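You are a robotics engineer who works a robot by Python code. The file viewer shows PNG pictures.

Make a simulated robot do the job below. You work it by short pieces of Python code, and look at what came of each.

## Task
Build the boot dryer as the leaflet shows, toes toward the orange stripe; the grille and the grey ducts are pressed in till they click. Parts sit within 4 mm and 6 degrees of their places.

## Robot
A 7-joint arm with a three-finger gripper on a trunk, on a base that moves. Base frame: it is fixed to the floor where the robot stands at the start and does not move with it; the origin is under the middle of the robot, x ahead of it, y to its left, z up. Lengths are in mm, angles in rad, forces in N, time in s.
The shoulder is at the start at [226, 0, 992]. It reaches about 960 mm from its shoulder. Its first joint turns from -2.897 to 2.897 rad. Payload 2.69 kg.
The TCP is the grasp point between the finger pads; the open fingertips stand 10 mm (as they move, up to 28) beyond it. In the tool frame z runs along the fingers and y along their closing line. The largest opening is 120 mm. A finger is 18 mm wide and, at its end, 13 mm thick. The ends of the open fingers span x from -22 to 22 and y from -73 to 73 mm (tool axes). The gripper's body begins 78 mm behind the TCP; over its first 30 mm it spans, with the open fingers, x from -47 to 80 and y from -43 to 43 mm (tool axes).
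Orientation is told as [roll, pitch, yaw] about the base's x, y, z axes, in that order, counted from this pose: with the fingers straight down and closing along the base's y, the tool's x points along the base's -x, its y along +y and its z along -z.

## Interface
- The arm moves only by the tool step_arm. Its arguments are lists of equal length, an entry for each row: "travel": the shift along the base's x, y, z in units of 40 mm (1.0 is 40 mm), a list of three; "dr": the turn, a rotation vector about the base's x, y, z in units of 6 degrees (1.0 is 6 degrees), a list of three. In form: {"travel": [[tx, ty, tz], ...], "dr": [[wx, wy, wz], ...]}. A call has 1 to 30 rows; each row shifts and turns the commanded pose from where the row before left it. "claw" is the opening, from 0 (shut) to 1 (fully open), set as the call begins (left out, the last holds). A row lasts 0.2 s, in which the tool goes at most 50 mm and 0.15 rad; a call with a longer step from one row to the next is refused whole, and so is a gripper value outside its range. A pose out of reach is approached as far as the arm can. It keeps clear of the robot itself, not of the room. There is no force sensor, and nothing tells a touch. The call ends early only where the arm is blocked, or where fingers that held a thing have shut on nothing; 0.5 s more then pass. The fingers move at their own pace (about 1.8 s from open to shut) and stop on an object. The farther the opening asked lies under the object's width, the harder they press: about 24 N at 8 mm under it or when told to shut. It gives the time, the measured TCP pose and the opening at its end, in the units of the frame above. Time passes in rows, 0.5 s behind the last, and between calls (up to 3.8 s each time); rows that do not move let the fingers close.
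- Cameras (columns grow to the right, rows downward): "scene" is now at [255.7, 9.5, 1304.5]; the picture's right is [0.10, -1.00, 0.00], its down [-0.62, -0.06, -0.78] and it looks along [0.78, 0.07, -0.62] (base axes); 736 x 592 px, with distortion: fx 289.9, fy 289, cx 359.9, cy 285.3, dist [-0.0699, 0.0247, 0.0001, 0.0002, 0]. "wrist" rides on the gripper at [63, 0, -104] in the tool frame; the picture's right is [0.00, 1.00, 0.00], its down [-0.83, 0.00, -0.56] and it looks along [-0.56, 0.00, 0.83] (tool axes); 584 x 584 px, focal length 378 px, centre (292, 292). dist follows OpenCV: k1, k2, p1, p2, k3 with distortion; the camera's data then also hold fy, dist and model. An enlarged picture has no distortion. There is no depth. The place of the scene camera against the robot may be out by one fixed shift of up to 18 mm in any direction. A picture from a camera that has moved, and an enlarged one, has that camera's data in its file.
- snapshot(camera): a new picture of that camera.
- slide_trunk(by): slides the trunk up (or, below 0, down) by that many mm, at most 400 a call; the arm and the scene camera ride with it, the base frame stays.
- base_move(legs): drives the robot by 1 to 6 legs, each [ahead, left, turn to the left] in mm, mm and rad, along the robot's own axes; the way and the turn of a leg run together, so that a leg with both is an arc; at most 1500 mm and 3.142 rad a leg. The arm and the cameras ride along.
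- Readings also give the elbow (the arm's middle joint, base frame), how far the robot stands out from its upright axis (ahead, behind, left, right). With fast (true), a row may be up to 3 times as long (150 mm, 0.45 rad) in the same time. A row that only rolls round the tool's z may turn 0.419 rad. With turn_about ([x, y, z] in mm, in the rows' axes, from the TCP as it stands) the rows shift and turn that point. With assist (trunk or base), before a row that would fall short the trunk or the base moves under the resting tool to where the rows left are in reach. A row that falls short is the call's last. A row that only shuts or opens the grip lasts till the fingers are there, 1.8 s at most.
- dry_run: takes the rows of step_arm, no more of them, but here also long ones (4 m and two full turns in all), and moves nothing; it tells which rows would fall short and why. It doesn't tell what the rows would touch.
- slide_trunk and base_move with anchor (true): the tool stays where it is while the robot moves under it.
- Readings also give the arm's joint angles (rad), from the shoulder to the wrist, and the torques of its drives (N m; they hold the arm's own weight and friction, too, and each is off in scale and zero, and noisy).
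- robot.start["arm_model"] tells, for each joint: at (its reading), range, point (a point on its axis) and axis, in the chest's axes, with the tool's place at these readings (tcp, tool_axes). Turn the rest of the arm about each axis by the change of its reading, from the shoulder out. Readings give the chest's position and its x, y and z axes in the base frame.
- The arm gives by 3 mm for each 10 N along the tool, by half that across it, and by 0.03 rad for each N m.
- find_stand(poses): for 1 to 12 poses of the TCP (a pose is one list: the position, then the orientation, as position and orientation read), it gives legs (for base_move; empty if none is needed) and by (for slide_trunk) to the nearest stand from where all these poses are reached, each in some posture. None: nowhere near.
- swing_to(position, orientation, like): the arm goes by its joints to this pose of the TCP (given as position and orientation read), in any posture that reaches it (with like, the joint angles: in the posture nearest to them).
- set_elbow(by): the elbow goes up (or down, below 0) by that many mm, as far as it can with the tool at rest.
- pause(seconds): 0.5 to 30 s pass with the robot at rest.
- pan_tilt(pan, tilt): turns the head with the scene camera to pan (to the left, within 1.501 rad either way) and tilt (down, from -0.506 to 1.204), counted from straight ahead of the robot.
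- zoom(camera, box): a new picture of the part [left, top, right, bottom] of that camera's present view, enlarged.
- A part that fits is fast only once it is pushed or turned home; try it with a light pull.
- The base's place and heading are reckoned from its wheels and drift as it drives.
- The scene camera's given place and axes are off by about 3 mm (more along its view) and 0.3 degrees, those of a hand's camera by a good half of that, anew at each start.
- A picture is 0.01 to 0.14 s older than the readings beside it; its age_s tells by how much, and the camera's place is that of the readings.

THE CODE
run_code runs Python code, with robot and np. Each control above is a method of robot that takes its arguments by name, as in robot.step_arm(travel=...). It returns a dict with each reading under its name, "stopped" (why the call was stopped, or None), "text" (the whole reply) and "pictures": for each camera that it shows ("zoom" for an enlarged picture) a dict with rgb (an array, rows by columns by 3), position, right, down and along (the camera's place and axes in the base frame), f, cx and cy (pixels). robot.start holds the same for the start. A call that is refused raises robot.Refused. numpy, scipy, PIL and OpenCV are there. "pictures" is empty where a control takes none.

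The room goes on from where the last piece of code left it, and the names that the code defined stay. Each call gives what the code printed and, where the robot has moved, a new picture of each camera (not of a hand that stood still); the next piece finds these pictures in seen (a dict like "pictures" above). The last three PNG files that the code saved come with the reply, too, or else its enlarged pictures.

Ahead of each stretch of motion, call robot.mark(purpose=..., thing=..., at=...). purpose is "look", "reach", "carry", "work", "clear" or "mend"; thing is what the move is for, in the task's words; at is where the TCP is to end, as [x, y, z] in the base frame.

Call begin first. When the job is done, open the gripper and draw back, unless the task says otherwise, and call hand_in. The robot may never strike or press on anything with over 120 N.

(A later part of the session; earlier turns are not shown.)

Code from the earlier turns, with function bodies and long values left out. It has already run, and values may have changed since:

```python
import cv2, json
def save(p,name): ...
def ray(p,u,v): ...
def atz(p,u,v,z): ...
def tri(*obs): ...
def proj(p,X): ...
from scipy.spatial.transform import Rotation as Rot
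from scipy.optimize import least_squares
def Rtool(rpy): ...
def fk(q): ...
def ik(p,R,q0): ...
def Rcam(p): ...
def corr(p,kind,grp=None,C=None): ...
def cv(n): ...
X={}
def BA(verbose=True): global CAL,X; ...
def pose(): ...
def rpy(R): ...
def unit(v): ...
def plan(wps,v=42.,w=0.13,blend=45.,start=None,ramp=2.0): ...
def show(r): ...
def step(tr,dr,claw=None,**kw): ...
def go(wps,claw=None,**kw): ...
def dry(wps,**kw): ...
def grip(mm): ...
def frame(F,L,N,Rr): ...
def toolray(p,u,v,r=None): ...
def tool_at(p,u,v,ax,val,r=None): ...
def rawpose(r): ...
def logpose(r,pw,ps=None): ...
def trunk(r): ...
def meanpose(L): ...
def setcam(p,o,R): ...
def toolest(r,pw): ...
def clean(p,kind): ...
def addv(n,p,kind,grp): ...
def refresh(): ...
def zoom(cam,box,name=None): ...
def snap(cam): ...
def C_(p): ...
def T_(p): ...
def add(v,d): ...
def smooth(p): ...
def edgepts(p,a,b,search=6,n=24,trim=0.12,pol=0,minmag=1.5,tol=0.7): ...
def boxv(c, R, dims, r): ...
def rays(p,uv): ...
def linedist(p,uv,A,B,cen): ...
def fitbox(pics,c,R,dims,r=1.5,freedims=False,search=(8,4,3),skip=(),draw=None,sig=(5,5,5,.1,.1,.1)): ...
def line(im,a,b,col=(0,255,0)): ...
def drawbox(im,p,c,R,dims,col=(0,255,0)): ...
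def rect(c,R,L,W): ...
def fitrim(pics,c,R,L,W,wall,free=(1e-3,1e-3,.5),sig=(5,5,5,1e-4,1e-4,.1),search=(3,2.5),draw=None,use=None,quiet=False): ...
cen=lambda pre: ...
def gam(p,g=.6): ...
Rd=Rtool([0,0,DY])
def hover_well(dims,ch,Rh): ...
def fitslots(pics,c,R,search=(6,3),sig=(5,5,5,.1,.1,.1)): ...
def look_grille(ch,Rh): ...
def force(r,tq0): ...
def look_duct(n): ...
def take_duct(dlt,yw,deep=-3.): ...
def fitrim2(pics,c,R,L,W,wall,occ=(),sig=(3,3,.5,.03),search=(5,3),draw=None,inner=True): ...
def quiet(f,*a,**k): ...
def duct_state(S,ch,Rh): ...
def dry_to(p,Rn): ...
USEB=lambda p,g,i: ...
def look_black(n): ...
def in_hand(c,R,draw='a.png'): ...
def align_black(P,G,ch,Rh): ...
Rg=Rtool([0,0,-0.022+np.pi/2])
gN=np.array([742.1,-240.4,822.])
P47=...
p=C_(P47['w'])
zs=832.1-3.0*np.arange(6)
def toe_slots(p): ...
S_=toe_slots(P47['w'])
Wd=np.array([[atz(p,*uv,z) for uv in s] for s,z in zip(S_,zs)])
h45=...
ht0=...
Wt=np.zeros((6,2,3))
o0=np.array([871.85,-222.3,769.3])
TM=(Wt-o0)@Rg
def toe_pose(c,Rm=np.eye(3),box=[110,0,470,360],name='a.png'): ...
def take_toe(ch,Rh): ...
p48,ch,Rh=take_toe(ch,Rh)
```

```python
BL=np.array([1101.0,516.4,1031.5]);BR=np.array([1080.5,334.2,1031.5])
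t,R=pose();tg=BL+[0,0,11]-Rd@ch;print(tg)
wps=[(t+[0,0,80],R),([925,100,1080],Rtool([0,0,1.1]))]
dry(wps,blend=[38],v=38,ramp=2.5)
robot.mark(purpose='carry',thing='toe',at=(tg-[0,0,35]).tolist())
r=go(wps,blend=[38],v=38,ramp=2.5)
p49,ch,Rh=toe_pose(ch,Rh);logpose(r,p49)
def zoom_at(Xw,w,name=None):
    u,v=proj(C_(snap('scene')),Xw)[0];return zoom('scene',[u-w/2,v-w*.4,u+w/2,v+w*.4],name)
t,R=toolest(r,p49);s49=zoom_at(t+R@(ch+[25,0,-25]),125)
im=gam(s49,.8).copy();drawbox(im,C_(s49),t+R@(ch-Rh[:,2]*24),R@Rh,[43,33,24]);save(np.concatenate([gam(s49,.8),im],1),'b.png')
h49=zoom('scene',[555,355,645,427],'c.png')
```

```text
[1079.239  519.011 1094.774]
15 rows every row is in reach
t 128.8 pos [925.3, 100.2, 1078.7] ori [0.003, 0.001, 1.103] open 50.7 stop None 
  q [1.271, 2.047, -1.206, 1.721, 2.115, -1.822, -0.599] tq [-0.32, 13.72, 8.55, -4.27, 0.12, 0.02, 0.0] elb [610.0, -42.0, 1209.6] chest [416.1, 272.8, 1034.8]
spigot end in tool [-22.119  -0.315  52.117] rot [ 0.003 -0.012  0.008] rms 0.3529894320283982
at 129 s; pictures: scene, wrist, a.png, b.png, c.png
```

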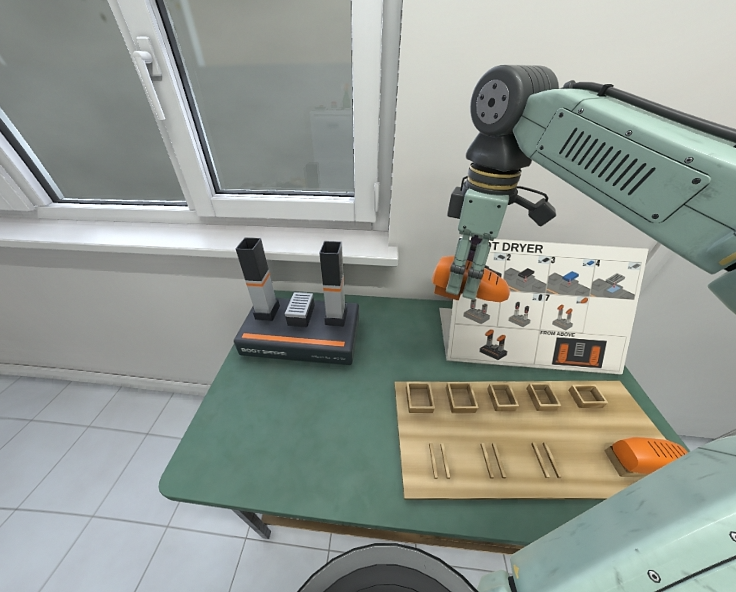

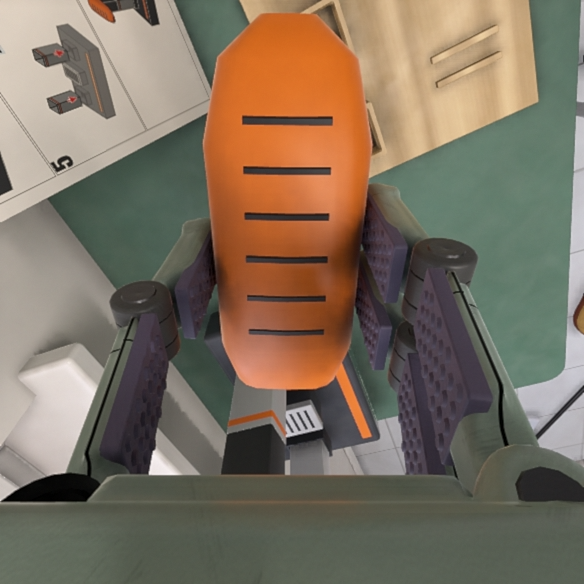

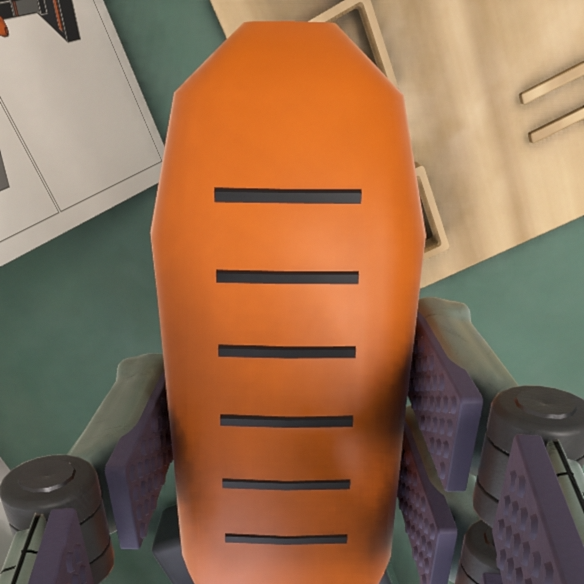

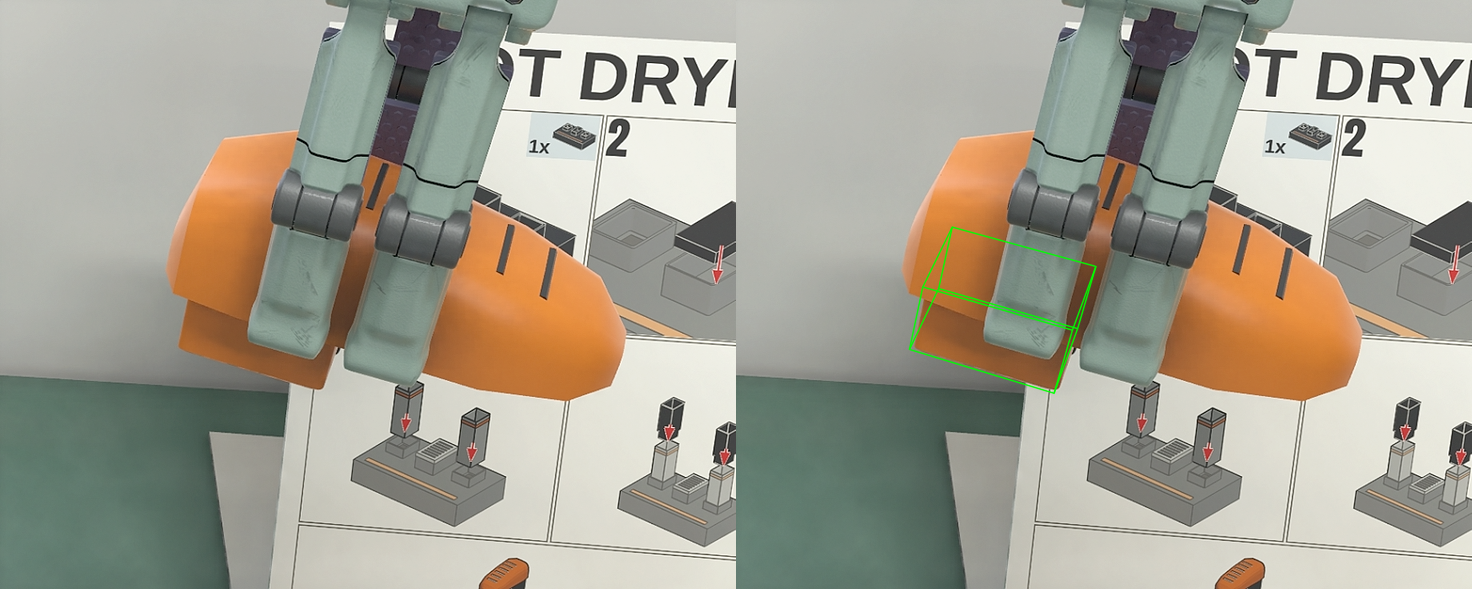

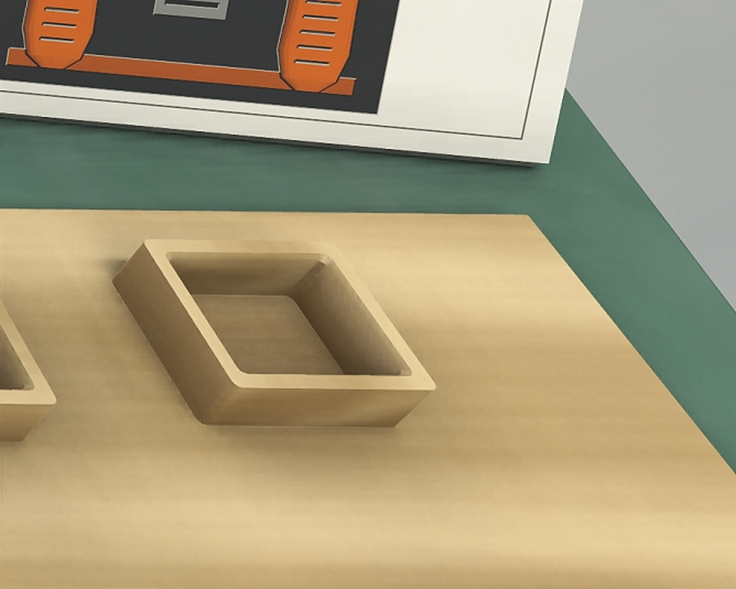

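```python
ps=C_(s49);Wm=lambda x:t+R@(ch+Rh@np.array(x))
off=[]
for i,uvs in ((5,[(553,249.5),(544,297)]),(4,[(512,226),(501,273)]),(1,[(385,164.5),(370,208)])):
    for j in(0,1): off.append(np.array(uvs[j])-proj(ps,Wm(TM[i,j]))[0])
off=np.array(off);print(off);o=off.mean(0)
def in_toe(uv,y):
    oo,d=ray(ps,*(np.array(uv)-o));oo=Rh.T@(R.T@(oo-t)-ch);d=Rh.T@R.T@d;return oo+d*(y-oo[1])/d[1]
A,B=in_toe((177.5,346.5),16.5),in_toe((323.5,391),16.5);print(A,B,in_toe((188,301),16.5),in_toe((335,348),16.5))
dx=(A[0]+B[0])/2;print('dx',dx);assert abs(dx)<2
TM[:,:,0]-=dx;ch=ch+Rh[:,0]*dx
Rn=Rd@Rot.from_rotvec([0,0.006,-0.008]).as_matrix()
tg=BL+[0,0,11]-Rn@ch
wps=[([965,380,1115],Rtool([0,0,0.35])),(tg+[0,0,22],Rn),(tg,Rn)]
dry(wps,blend=[70,14],v=36,ramp=2.5)
r=go(wps,blend=[70,14],v=36,ramp=2.5);tqf=np.array(r['joint torques'])
p50,ch,Rh=toe_pose(ch,Rh);logpose(r,p50)
t,R=toolest(r,p50);print('spigot end',t+R@ch,rpy(R@Rh))
s50=zoom_at(t+R@(ch+[10,0,-10]),100)
im=gam(s50,.8).copy();drawbox(im,C_(s50),t+R@(ch-Rh[:,2]*24),R@Rh,[43,33,24]);drawbox(im,C_(s50),BL,Rd,[50,40,85],(255,0,0));save(np.concatenate([gam(s50,.8),im],1),'b.png')
```

```text
[[ 3.026 -3.781]
 [ 5.025 -5.492]
 [ 4.646 -4.194]
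 [ 6.326 -5.739]
 [ 3.326 -3.199]
 [ 5.641 -5.376]]
[-21.424  16.5     0.827] [22.046 16.5    0.891] [-21.194  16.5   -16.914] [ 21.767  16.5   -15.555]
dx 0.3111481139053094
16 rows every row is in reach
t 132.4 pos [1080.4, 519.9, 1095.6] ori [-0.003, 0.002, -0.1] open 50.7 stop None 
  q [-0.075, 2.065, -1.576, 0.82, 1.951, -1.899, 0.955] tq [1.18, 21.13, 7.2, -2.52, 0.1, 0.17, 0.01] elb [834.1, 286.0, 1202.1] chest [416.0, 273.0, 1034.6]
Traceback (most recent call last):
  File "code82", line 17, in <module>
    p50,ch,Rh=toe_pose(ch,Rh);logpose(r,p50)
              ~~~~~~~~^^^^^^^
  File "code80", line 5, in toe_pose
    S=np.array([s for s in S if org(s[:,0].mean(),s[:,1].mean()+14) and org(s[:,0].mean(),s[:,1].mean()-14)]);assert len(S)==6,S
                                                                                                                     ^^^^^^^^^
AssertionError: [[[221.932 483.476]
  [349.823 484.426]]

 [[219.907 420.005]
  [352.571 421.29 ]]

 [[217.898 350.701]
  [355.065 351.912]]]
at 132 s; pictures: scene, wrist, a.png
```

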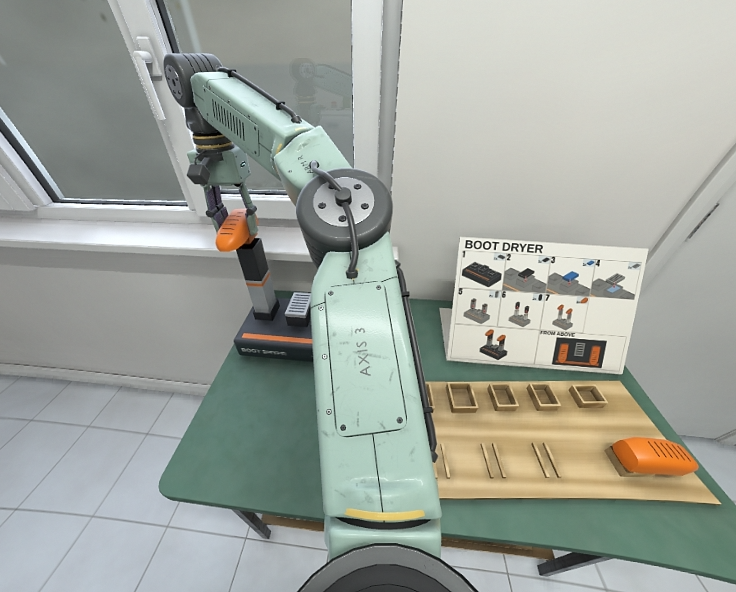

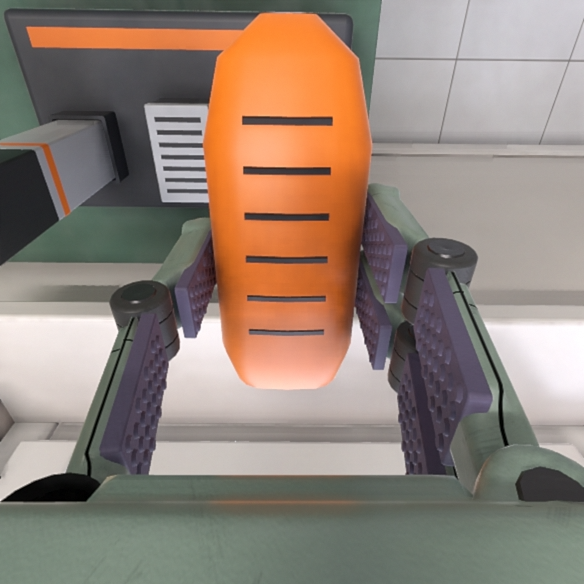

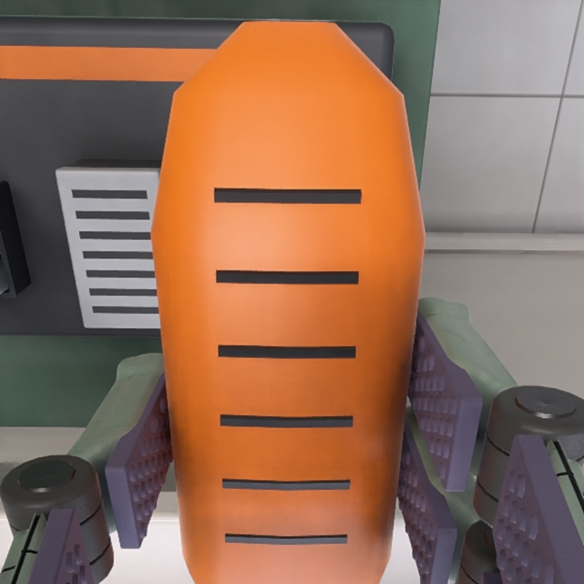

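```python
def toe_pose(c,Rm=np.eye(3),box=[110,0,470,360],name='a.png'):
    pz=zoom('wrist',box,name);S=toe_slots(pz);pT=T_(pz)
    pr=proj(pT,np.array(c)+TM.mean(1)@Rm.T);ix=[];SS=[]
    for i in range(6):
        d=np.abs(S[:,:,1].mean(1)-pr[i,1])
        if d.min()<22: ix.append(i);SS.append(S[d.argmin()])
    assert len(ix)>=4,ix
    f=lambda x:np.r_[(proj(pT,x[:3]+TM[ix].reshape(-1,3)@Rot.from_rotvec(x[3:]).as_matrix().T)-np.reshape(SS,(-1,2))).ravel()/.3,x[3:]/.03]
    s=least_squares(f,np.r_[c,Rot.from_matrix(Rm).as_rotvec()]);print(len(ix),'spigot end in tool',s.x[:3],'rot',s.x[3:],'rms',np.sqrt(np.mean(s.fun[:-3]**2))*.3)
    return pz,s.x[:3],Rot.from_rotvec(s.x[3:]).as_matrix()
p50,ch,Rh=toe_pose(ch,Rh);logpose(r,p50)
t,R=toolest(r,p50);print('tg',tg,'t',t,'spigot end',t+R@ch,rpy(R@Rh))
GC=np.array([1090.8,425.3,863.2])
wg=zoom('wrist',[0,20,230,250],'a.png')
cg_,Rg_=fitslots([C_(wg)],GC,Rd,search=(6,4,3),sig=(5,5,.01,1e-4,1e-4,.02));print('grille seen at',cg_,rpy(Rg_),'-> hand error',cg_-GC)
s50=zoom_at(t+R@(ch+[10,0,-10]),100)
im=gam(s50,.8).copy();drawbox(im,C_(s50),t+R@(ch-Rh[:,2]*24),R@Rh,[43.4,33.4,24.8]);drawbox(im,C_(s50),BL,Rd,[50,40,85],(255,0,0));save(np.concatenate([gam(s50,.8),im],1),'b.png')
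```

```text
6 spigot end in tool [-22.013   0.061  51.964] rot [-0.002 -0.015  0.006] rms 0.32293010973857866
tg [1079.651  518.92  1094.751] t [1079.698  519.554 1096.451] spigot end [1101.47   517.325 1044.433] [ 0.001 -0.012 -0.106]
  slots 28 rms 0.18686381837095012 -0.18391216349611908
grille seen at [1090.412  424.33   863.199] [ 0.    -0.    -0.116] -> hand error [-0.388 -0.97  -0.001]
at 132 s; pictures: a.png, b.png
```

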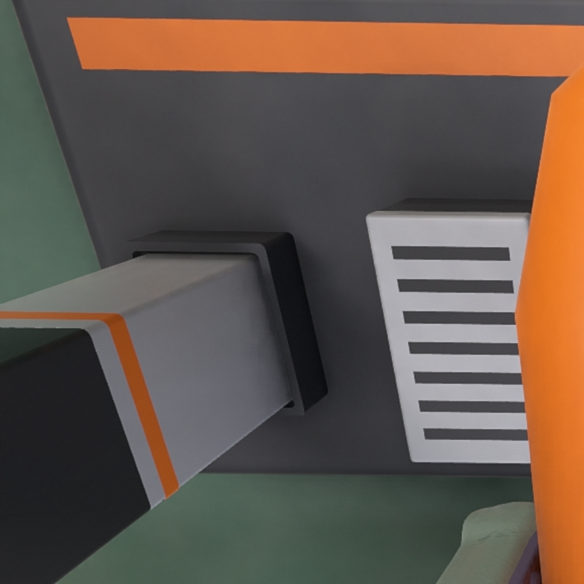

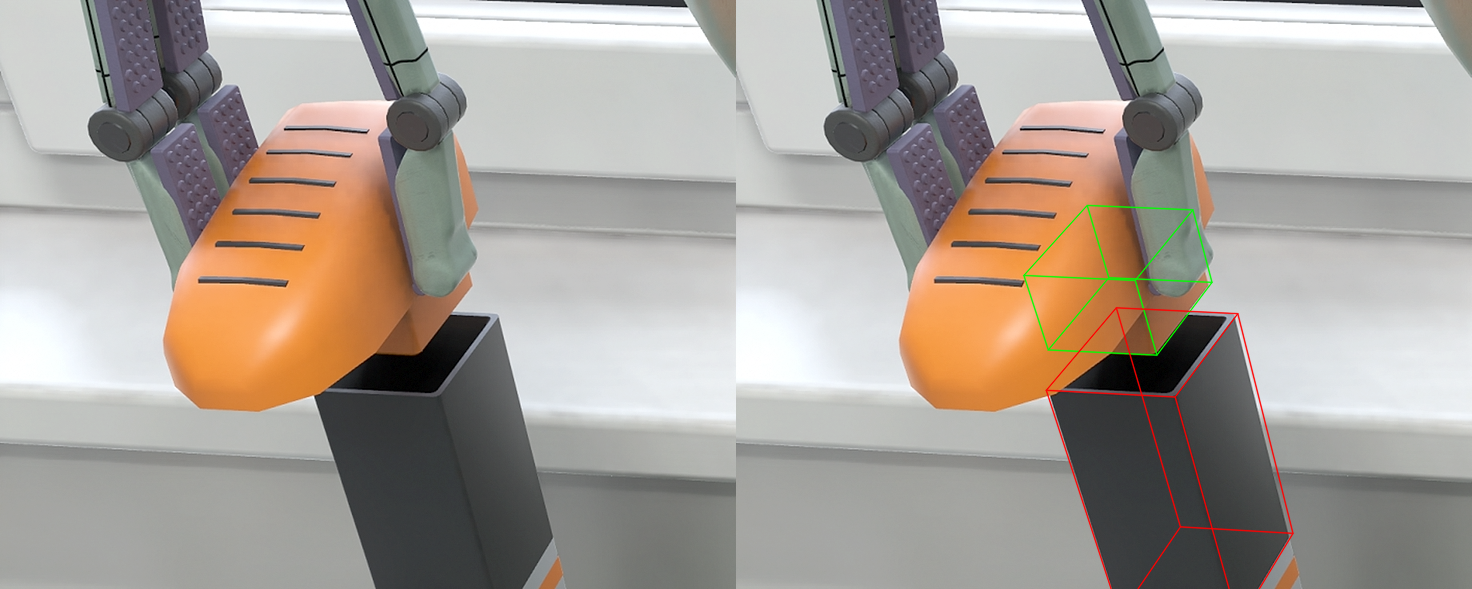

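```python
def lower_toe(dxy,rv):
    t,R=pose();Rn=Rot.from_rotvec(rv).as_matrix()@R;t1=t+R@ch-Rn@ch+np.r_[dxy,0]
    r=go([(t1+[0,0,-8],Rn),(t1+[0,0,-22],None)],v=8,blend=3);F=force(r,tqf);print(F)
    assert F[2]>-6
    r=step([[0,0,-6.5/40],[0,0,-6/40],[0,0,-3.5/40]],[[0,0,0]]*3);F=force(r,tqf);print(F);return r
r=lower_toe([-0.7,-1.1],[0,0.007,-0.005])
p51,ch,Rh=toe_pose(ch,Rh);t,R=toolest(r,p51);print('spigot end',t+R@ch,rpy(R@Rh))
s51=zoom_at(t+R@(ch+[10,0,-20]),100,'b.png')
```

```text
t 133.7 pos [1079.6, 518.3, 1075.0] ori [-0.002, 0.012, -0.11] open 50.7 stop None 
  q [-0.038, 2.035, -1.564, 0.89, 1.948, -1.869, 0.993] tq [-0.43, 20.95, 6.41, -3.05, -0.1, -0.02, 0.0] elb [838.6, 276.4, 1195.5] chest [416.0, 272.9, 1034.6]
[-0.054 -0.233 -1.254]
t 134.7 pos [1079.6, 518.9, 1060.4] ori [0.0, 0.008, -0.108] open 50.7 stop None 
  q [-0.016, 2.016, -1.557, 0.942, 1.939, -1.841, 1.014] tq [1.15, 19.71, 6.5, -2.52, -0.05, -0.17, 0.07] elb [844.6, 267.6, 1186.5] chest [415.9, 272.9, 1034.6]
[-0.532 -1.073 -2.189]
6 spigot end in tool [-22.072  -0.082  51.94 ] rot [-0.    -0.017  0.006] rms 0.29465156978161466
spigot end [1100.644  516.185 1008.144] [ 0.001 -0.007 -0.114]
at 135 s; pictures: scene, wrist, a.png, b.png
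```

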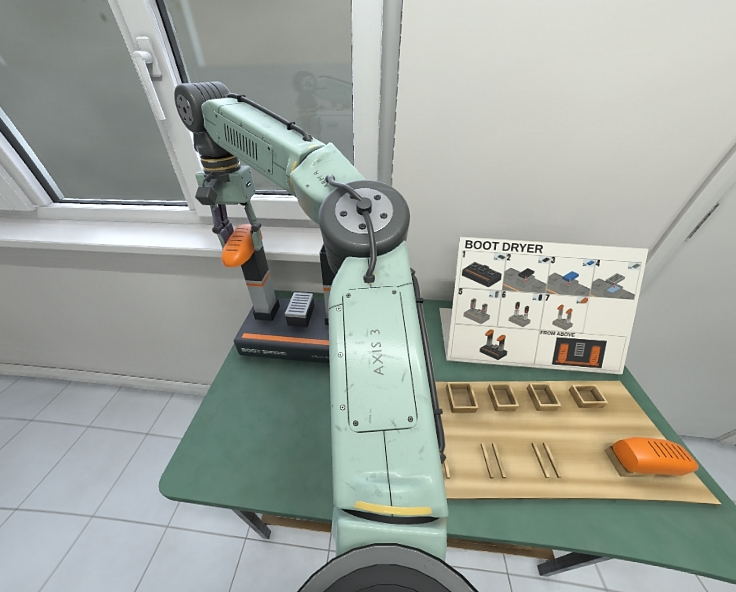

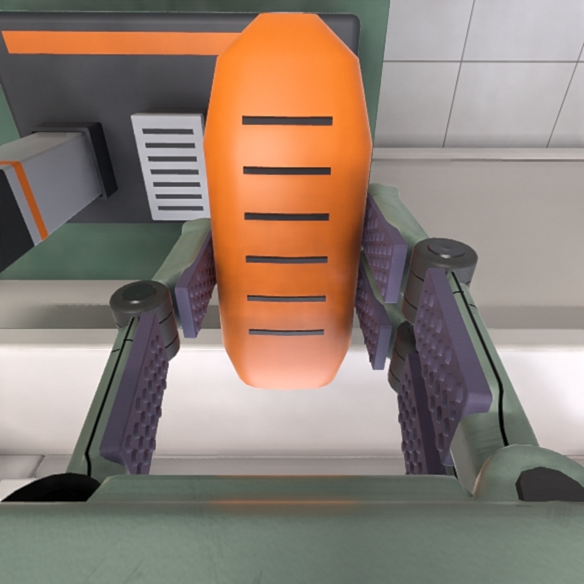

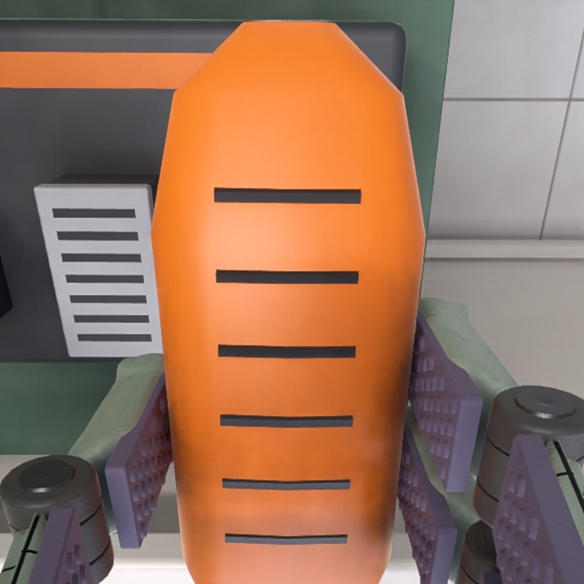

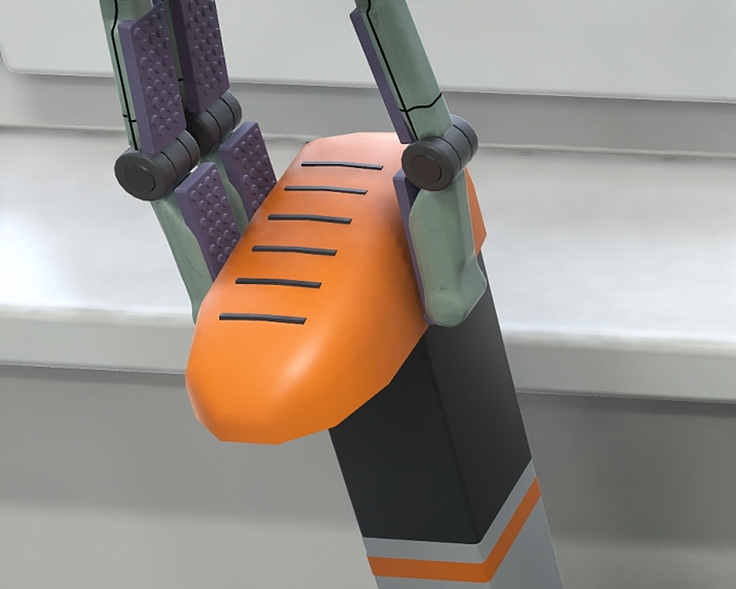

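```python
r=step([[0,0,-2.5/40]],[[0,0,0]]);F=force(r,tqf);print(F)
p51,ch,Rh=toe_pose(ch,Rh);t,R=toolest(r,p51);print('spigot end',t+R@ch,rpy(R@Rh))
assert F[2]<-3.5
robot.mark(purpose='clear',thing='toe',at=[1080,519,1120])
r=step([[0,0,3.5/40]],[[0,0,0]],claw=70/120)
p52,ch,Rh=toe_pose(ch,Rh);t,R=toolest(r,p52);print('spigot end',t+R@ch,rpy(R@Rh))
s52=zoom_at(t+R@(ch+[10,0,-20]),100,'b.png')
t,R=pose()
wps=[(t+[-25,3,58],R),([960,400,1118],Rtool([0,0,0.25])),(gN+[0,0,100],Rg),(gN+[0,0,48],Rg)]
dry(wps,blend=[18,60,32])
```

```text
t 135.2 pos [1079.3, 519.0, 1060.3] ori [0.0, 0.006, -0.108] open 50.7 stop None 
  q [-0.016, 2.014, -1.557, 0.944, 1.937, -1.841, 1.016] tq [0.93, 16.08, 5.35, -1.49, 0.05, -0.25, 0.08] elb [844.6, 267.6, 1186.5] chest [415.6, 272.8, 1034.8]
[-1.323 -0.821 -7.961]
6 spigot end in tool [-22.054  -0.048  51.888] rot [-0.001 -0.018  0.006] rms 0.3501044015389772
spigot end [1100.417  516.274 1008.118] [ 0.002 -0.01  -0.114]
t 136.0 pos [1078.0, 518.1, 1060.3] ori [0.0, 0.006, -0.108] open 69.9 stop None 
  q [-0.012, 2.014, -1.553, 0.948, 1.936, -1.841, 1.018] tq [0.12, 21.34, 7.11, -3.47, -0.04, -0.03, 0.02] elb [840.7, 267.9, 1188.6] chest [416.0, 272.9, 1034.5]
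6 spigot end in tool [-22.128   1.031  51.244] rot [-0.003 -0.017 -0.012] rms 0.31736841860072307
spigot end [1099.793  516.297 1009.157] [ 0.003 -0.01  -0.095]
25 rows every row is in reach
at 136 s; pictures: scene, wrist, a.png, b.png
```

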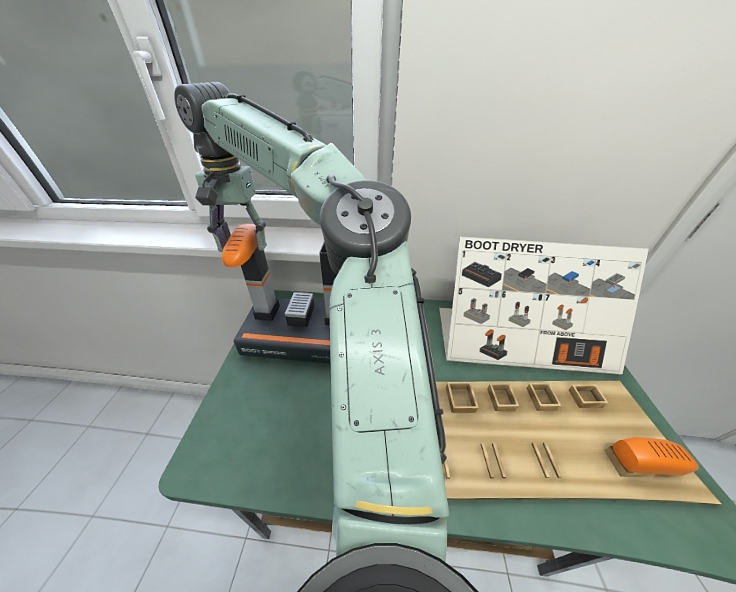

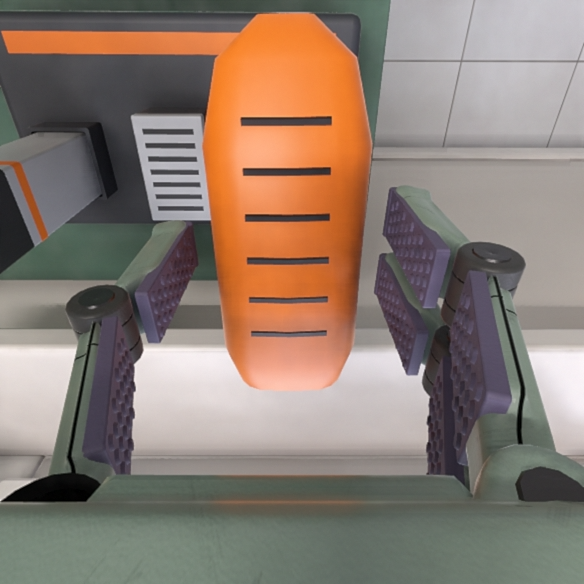

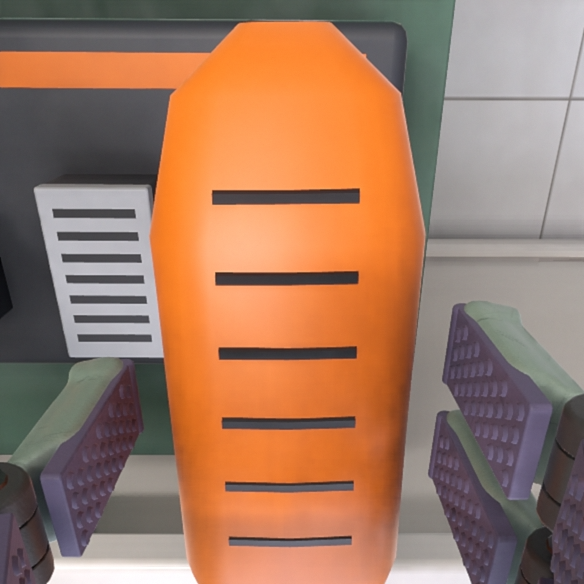

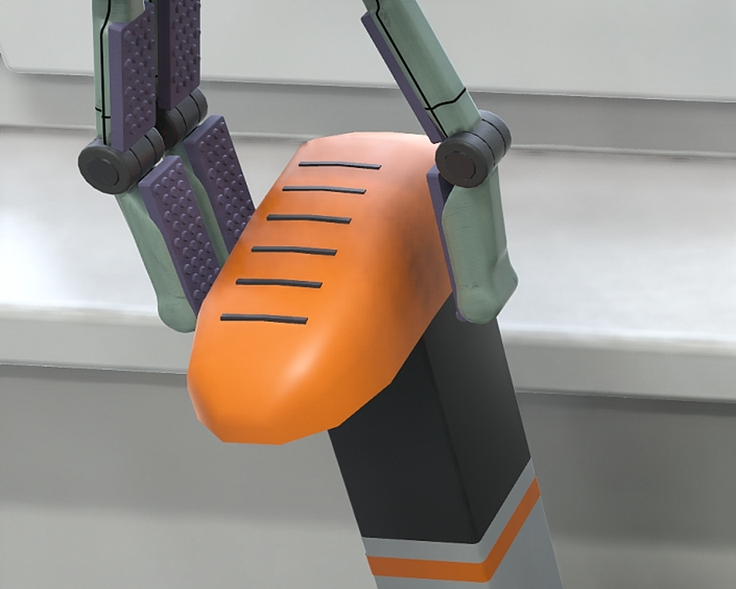

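```python
robot.mark(purpose='reach',thing='toe',at=gN.tolist())
r=go(wps,blend=[16,60,32])
p53,ch,Rh=toe_pose([-20.7,0,100.7]);logpose(r,p53);t,R=toolest(r,p53);print('spigot end',t+R@ch,rpy(R@Rh))
p54,ch,Rh=take_toe(ch,Rh)
s=zoom('scene',[200,205,380,349],'b.png')
```

```text
t 141.4 pos [742.7, -238.7, 869.2] ori [0.0, 0.001, 1.55] open 69.8 stop None 
  q [1.84, 1.642, -1.464, 1.593, 1.642, -1.676, -1.895] tq [0.66, 18.99, 10.4, -0.7, -0.1, 0.24, 0.05] elb [416.6, -88.0, 1066.0] chest [416.9, 272.3, 1034.1]
6 spigot end in tool [-19.078   1.391  99.879] rot [-0.    -0.007  0.004] rms 0.30657080103006534
spigot end [ 741.768 -220.045  768.607] [ 0.001 -0.004  1.548]
[ 741.228 -240.416  821.853]
t 142.6 pos [741.5, -240.6, 822.1] ori [-0.001, 0.002, 1.545] open 63.5 stop None 
  q [1.847, 1.587, -1.525, 1.602, 1.585, -1.614, -1.89] tq [0.57, 18.45, 10.33, -0.03, -0.17, 0.13, 0.03] elb [414.0, -85.5, 1042.4] chest [417.1, 272.5, 1034.0]
t 143.8 pos [741.4, -240.6, 822.3] ori [-0.001, 0.002, 1.545] open 50.6 stop None 
  q [1.847, 1.587, -1.525, 1.602, 1.585, -1.614, -1.89] tq [0.32, 18.69, 10.32, 0.05, 0.03, 0.1, 0.03] elb [414.0, -85.5, 1042.4] chest [417.1, 272.6, 1034.0]
6 spigot end in tool [-21.049   0.605  52.936] rot [-0.005 -0.004 -0.007] rms 0.3199817746500653
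at 144 s; pictures: scene, wrist, a.png, b.png
```

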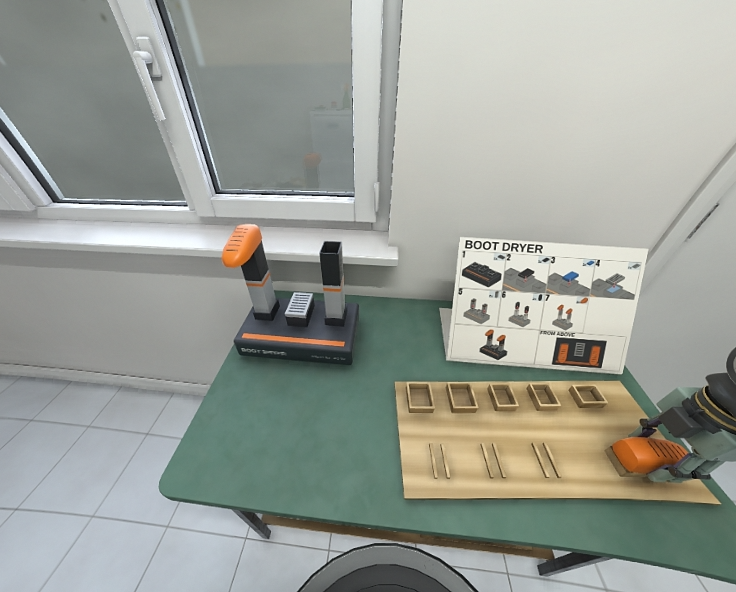

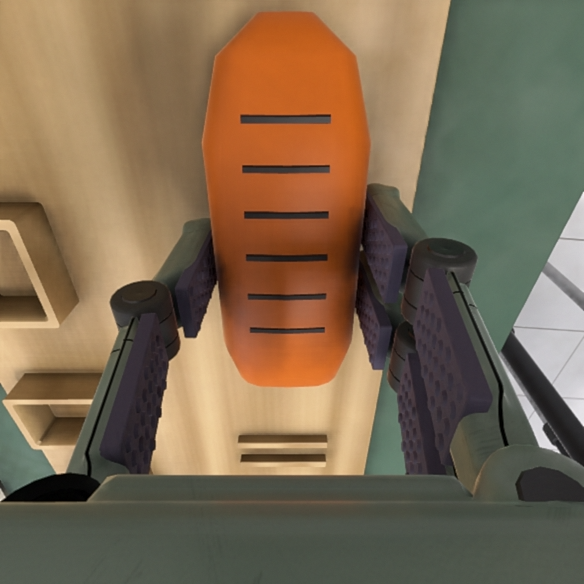

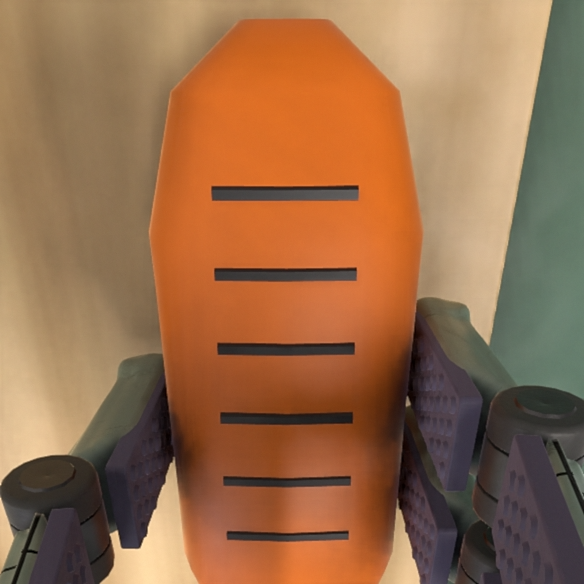

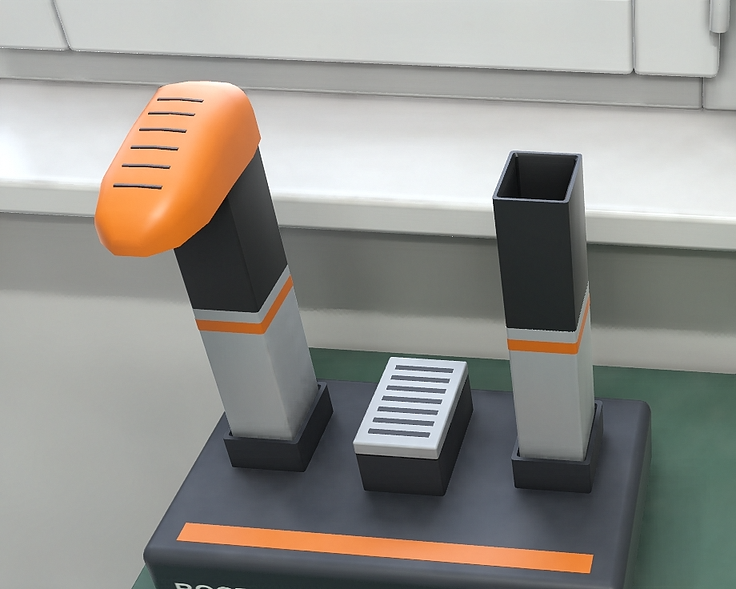

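```python
for nm,B in (('BL',BL),('BR',BR)): print(nm,quiet(fitrim2,[C_(P47['col'])],B,Rd,50,40,2,sig=(3,3,.01,.03),search=(3,2))[0])
Rn=Rd@Rot.from_rotvec([0.002,0.004,0.006]).as_matrix()
t,R=pose();tg=BR+[0,0,11]-Rn@ch
wps=[(t+[0,0,80],R),([850,30,1050],Rtool([0,0,0.85])),([985,265,1118],Rtool([0,0,0.12])),(tg+[0,0,22],Rn),(tg,Rn)]
dry(wps,blend=[38,80,45,14],v=38,ramp=2.5)
robot.mark(purpose='carry',thing='toe',at=(tg-[0,0,35]).tolist())
r=go(wps,blend=[38,80,45,14],v=38,ramp=2.5);tqf=np.array(r['joint torques'])
p55,ch,Rh=toe_pose(ch,Rh);logpose(r,p55)
t,R=toolest(r,p55);print('tg',tg,'t',t,'spigot end',t+R@ch,rpy(R@Rh))
wg=zoom('wrist',[350,20,580,250],'a.png')
cg_,Rg_=fitslots([C_(wg)],GC,Rd,search=(6,4,3),sig=(5,5,.01,1e-4,1e-4,.02));print('grille seen at',cg_,rpy(Rg_),'-> hand error',cg_-GC)
s55=zoom_at(t+R@(ch+[10,0,-10]),100)
im=gam(s55,.8).copy();drawbox(im,C_(s55),t+R@(ch-Rh[:,2]*24),R@Rh,[43.4,33.4,24.8]);drawbox(im,C_(s55),BR,Rd,[50,40,85],(255,0,0));save(np.concatenate([gam(s55,.8),im],1),'b.png')
```

```text
BL [1101.209  516.934 1031.5  ]
BR [1080.622  334.004 1031.5  ]
24 rows every row is in reach
t 149.1 pos [1060.3, 334.3, 1096.1] ori [-0.002, 0.002, -0.113] open 50.6 stop None 
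  q [0.478, 2.073, -1.403, 1.25, 2.018, -1.869, 0.892] tq [-0.06, 18.0, 8.73, -3.6, 0.12, 0.0, 0.0] elb [796.1, 121.0, 1209.4] chest [417.9, 273.2, 1034.7]
6 spigot end in tool [-21.413   0.674  52.707] rot [-0.006 -0.01  -0.007] rms 0.33736528753425693
tg [1059.746  336.137 1095.521] t [1060.023  334.417 1096.089] spigot end [1081.202  332.589 1043.315] [ 0.004 -0.007 -0.105]
  slots 25 rms 0.033559215854835754 -0.0024795230886841264
grille seen at [1090.464  424.903  863.2  ] [ 0.    -0.    -0.109] -> hand error [-0.336 -0.397  0.   ]
at 149 s; pictures: scene, wrist, a.png, b.png
```

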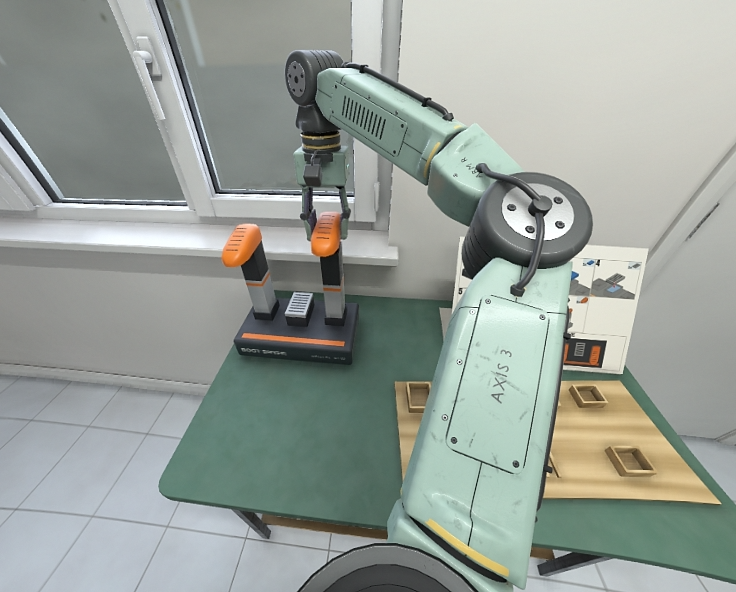

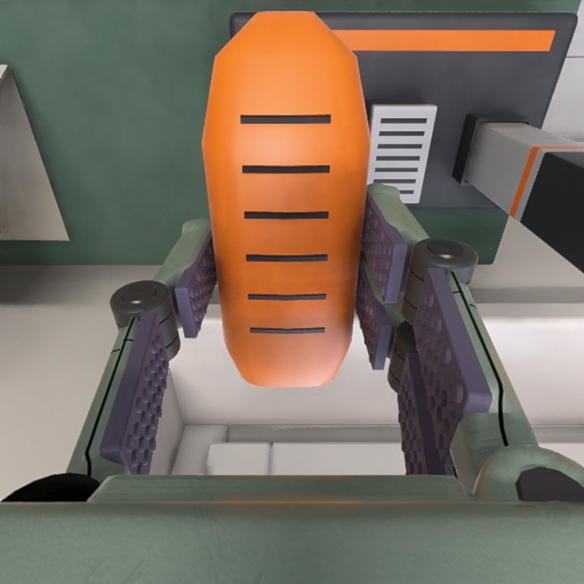

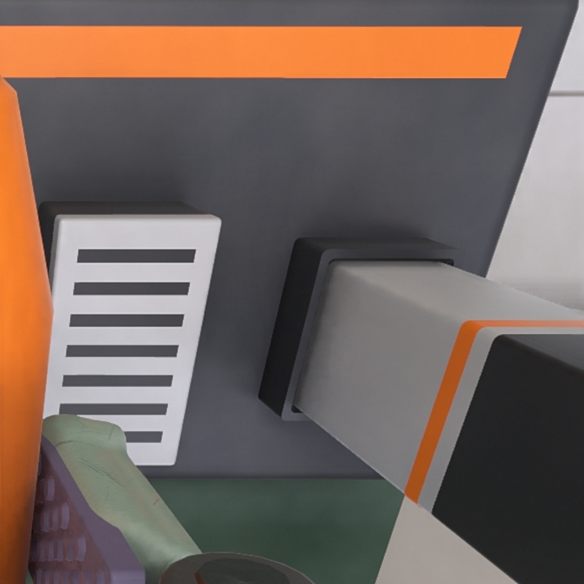

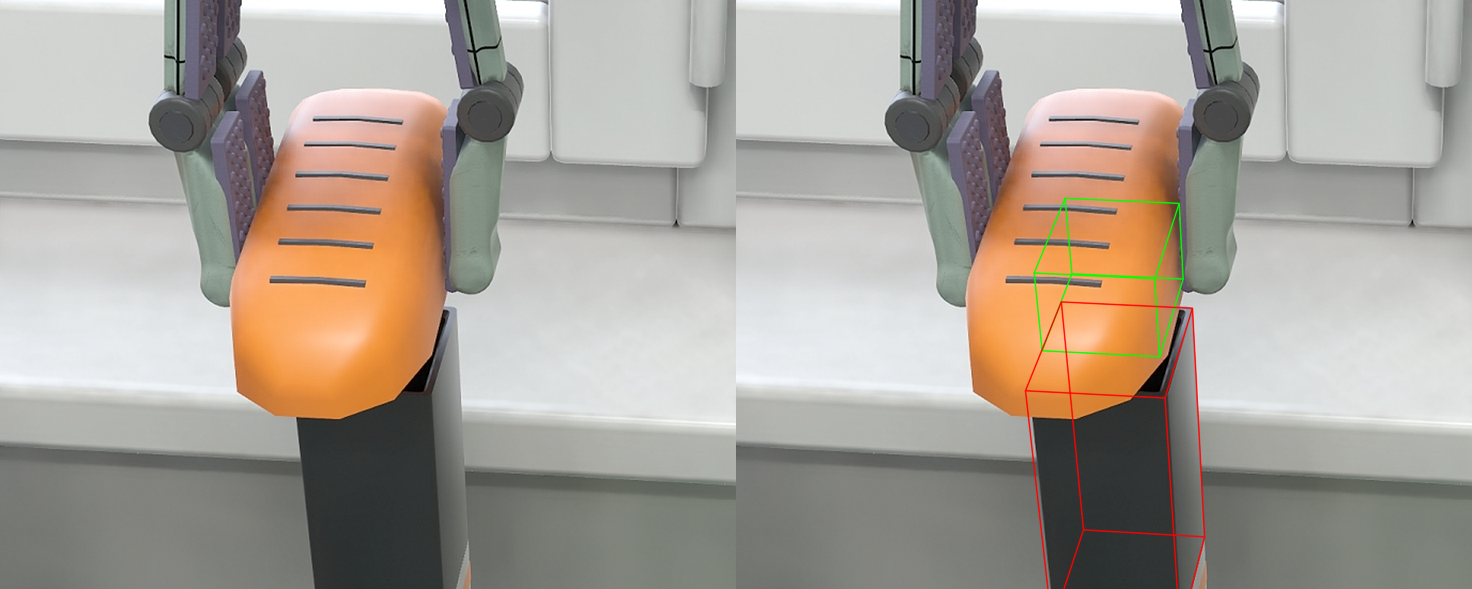

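```python
ps=C_(s55)
off=np.array([np.array(uv)-proj(ps,t+R@(ch+Rh@TM[i,j]))[0] for (i,j),uv in {(0,1):(313,119),(0,0):(403,122),(5,1):(270,279),(5,0):(365,284)}.items()]);print(off)
du=off[:,0].mean();dy=-(du-1.5)/3.5;print('true minus estimated y, against the duct',dy)
cor=BR[:2]-(t+R@ch)[:2]+[-0.2,-0.5*dy-0.15];print(cor);assert np.linalg.norm(cor)<3
r=lower_toe(cor,[-0.002,0.001,-0.006])
p56,ch,Rh=toe_pose(ch,Rh);t,R=toolest(r,p56);print('spigot end',t+R@ch,rpy(R@Rh))
s56=zoom_at(t+R@(ch+[10,0,-20]),100,'b.png')
```

```text
[[ 0.767  0.152]
 [ 1.12  -0.578]
 [ 1.164 -2.06 ]
 [ 0.524 -1.647]]
true minus estimated y, against the duct 0.17330991712791746
[-0.902  1.375]
t 150.5 pos [1060.4, 337.3, 1073.5] ori [-0.002, 0.003, -0.122] open 50.6 stop None 
  q [0.492, 2.042, -1.407, 1.307, 2.0, -1.836, 0.927] tq [0.43, 17.67, 8.44, -2.94, -0.01, 0.2, 0.03] elb [797.3, 111.0, 1205.8] chest [417.9, 273.3, 1034.7]
[ 0.682  0.139 -1.156]
t 151.3 pos [1059.5, 336.6, 1060.7] ori [0.0, 0.001, -0.122] open 50.6 stop None 
  q [0.508, 2.033, -1.424, 1.34, 2.0, -1.803, 0.935] tq [0.56, 14.43, 6.93, -2.04, -0.04, 0.11, -0.04] elb [800.7, 106.5, 1197.6] chest [417.4, 273.2, 1035.0]
[ 0.406  0.059 -6.663]
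6 spigot end in tool [-21.422   0.761  52.693] rot [-0.008 -0.01  -0.008] rms 0.30278464682977446
spigot end [1079.843  334.122 1007.641] [ 0.006 -0.01  -0.114]
at 151 s; pictures: scene, wrist, a.png, b.png
```

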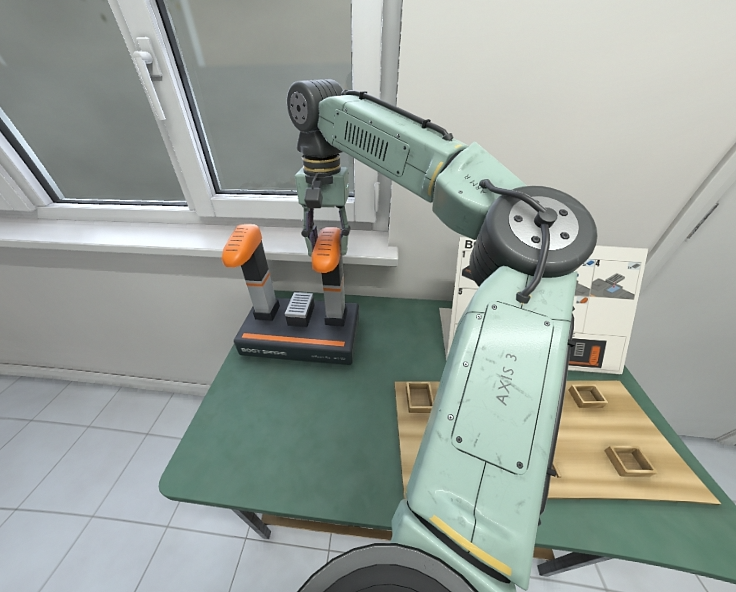

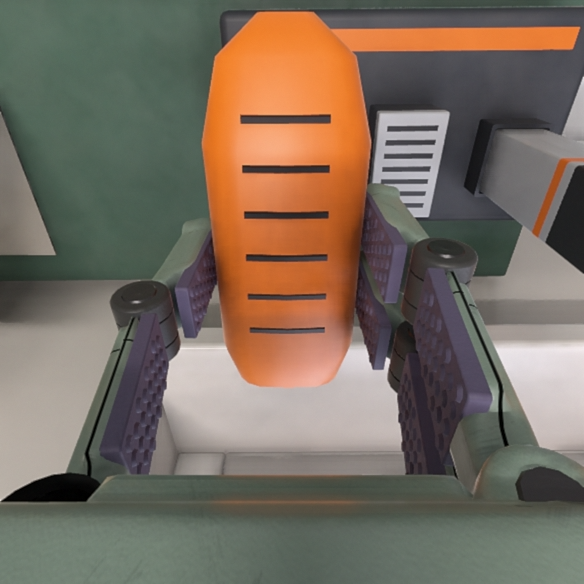

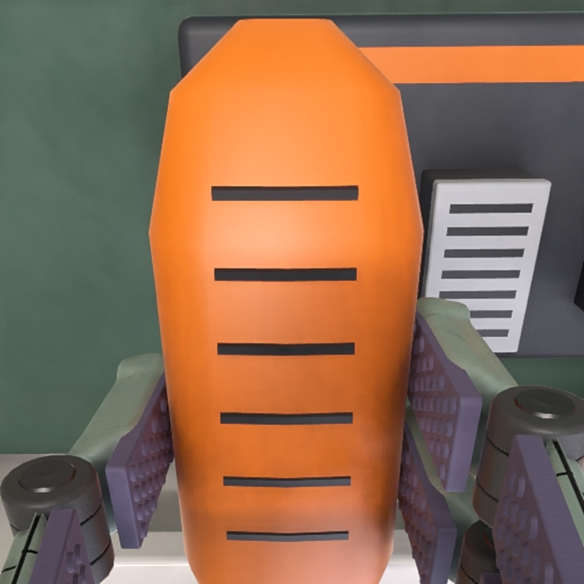

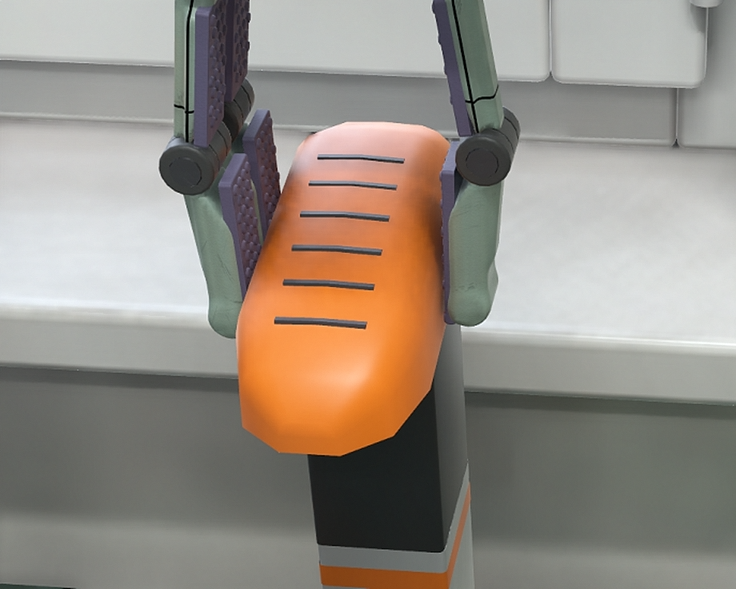

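```python
robot.mark(purpose='clear',thing='toe',at=[880,170,1105])
r=step([[0,0,3/40]],[[0,0,0]],claw=72/120)
p57,ch,Rh=toe_pose(ch,Rh,name=None);t,R=toolest(r,p57);print('spigot end',t+R@ch,rpy(R@Rh))
t,R=pose()
wps=[(t+[-25,3,60],R),([880,170,1105],R)]
dry(wps,blend=[16])
r=go(wps,blend=[16],claw=1.0)
f1=zoom('scene',[195,210,405,378],'a.png');f2=zoom('scene',[240,265,360,361],'b.png');f3=zoom('scene',[450,230,650,390],'c.png')
print('grille',quiet(fitslots,[C_(f2)],GC,Rd,search=(3,2),sig=(5,5,.01,1e-4,1e-4,.02))[0],'stripe',atz(C_(f1),*proj(C_(f1),X['strFR'])[0],821.3))
```

```text
t 152.1 pos [1059.1, 336.6, 1059.6] ori [0.0, 0.009, -0.122] open 71.6 stop None 
  q [0.504, 2.032, -1.424, 1.333, 2.002, -1.81, 0.932] tq [-0.3, 18.19, 8.88, -3.64, 0.02, 0.05, 0.05] elb [797.0, 107.3, 1196.5] chest [417.9, 273.3, 1034.7]
6 spigot end in tool [-21.922   0.598  51.305] rot [-0.005 -0.016 -0.007] rms 0.35560347706924245
spigot end [1080.046  334.464 1008.368] [ 0.005 -0.008 -0.115]
9 rows every row is in reach
t 154.4 pos [881.2, 170.2, 1105.7] ori [0.002, 0.007, -0.12] open 120.0 stop None 
  q [1.211, 1.991, -1.012, 1.861, 2.176, -1.927, 0.901] tq [-0.31, 13.06, 8.16, -4.62, 0.08, 0.02, 0.06] elb [628.4, -41.7, 1198.2] chest [418.0, 273.3, 1034.7]
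grille [1090.592  425.986  863.199] stripe [999.378 310.314 821.3  ]
at 154 s; pictures: scene, wrist, a.png, b.png, c.png
```

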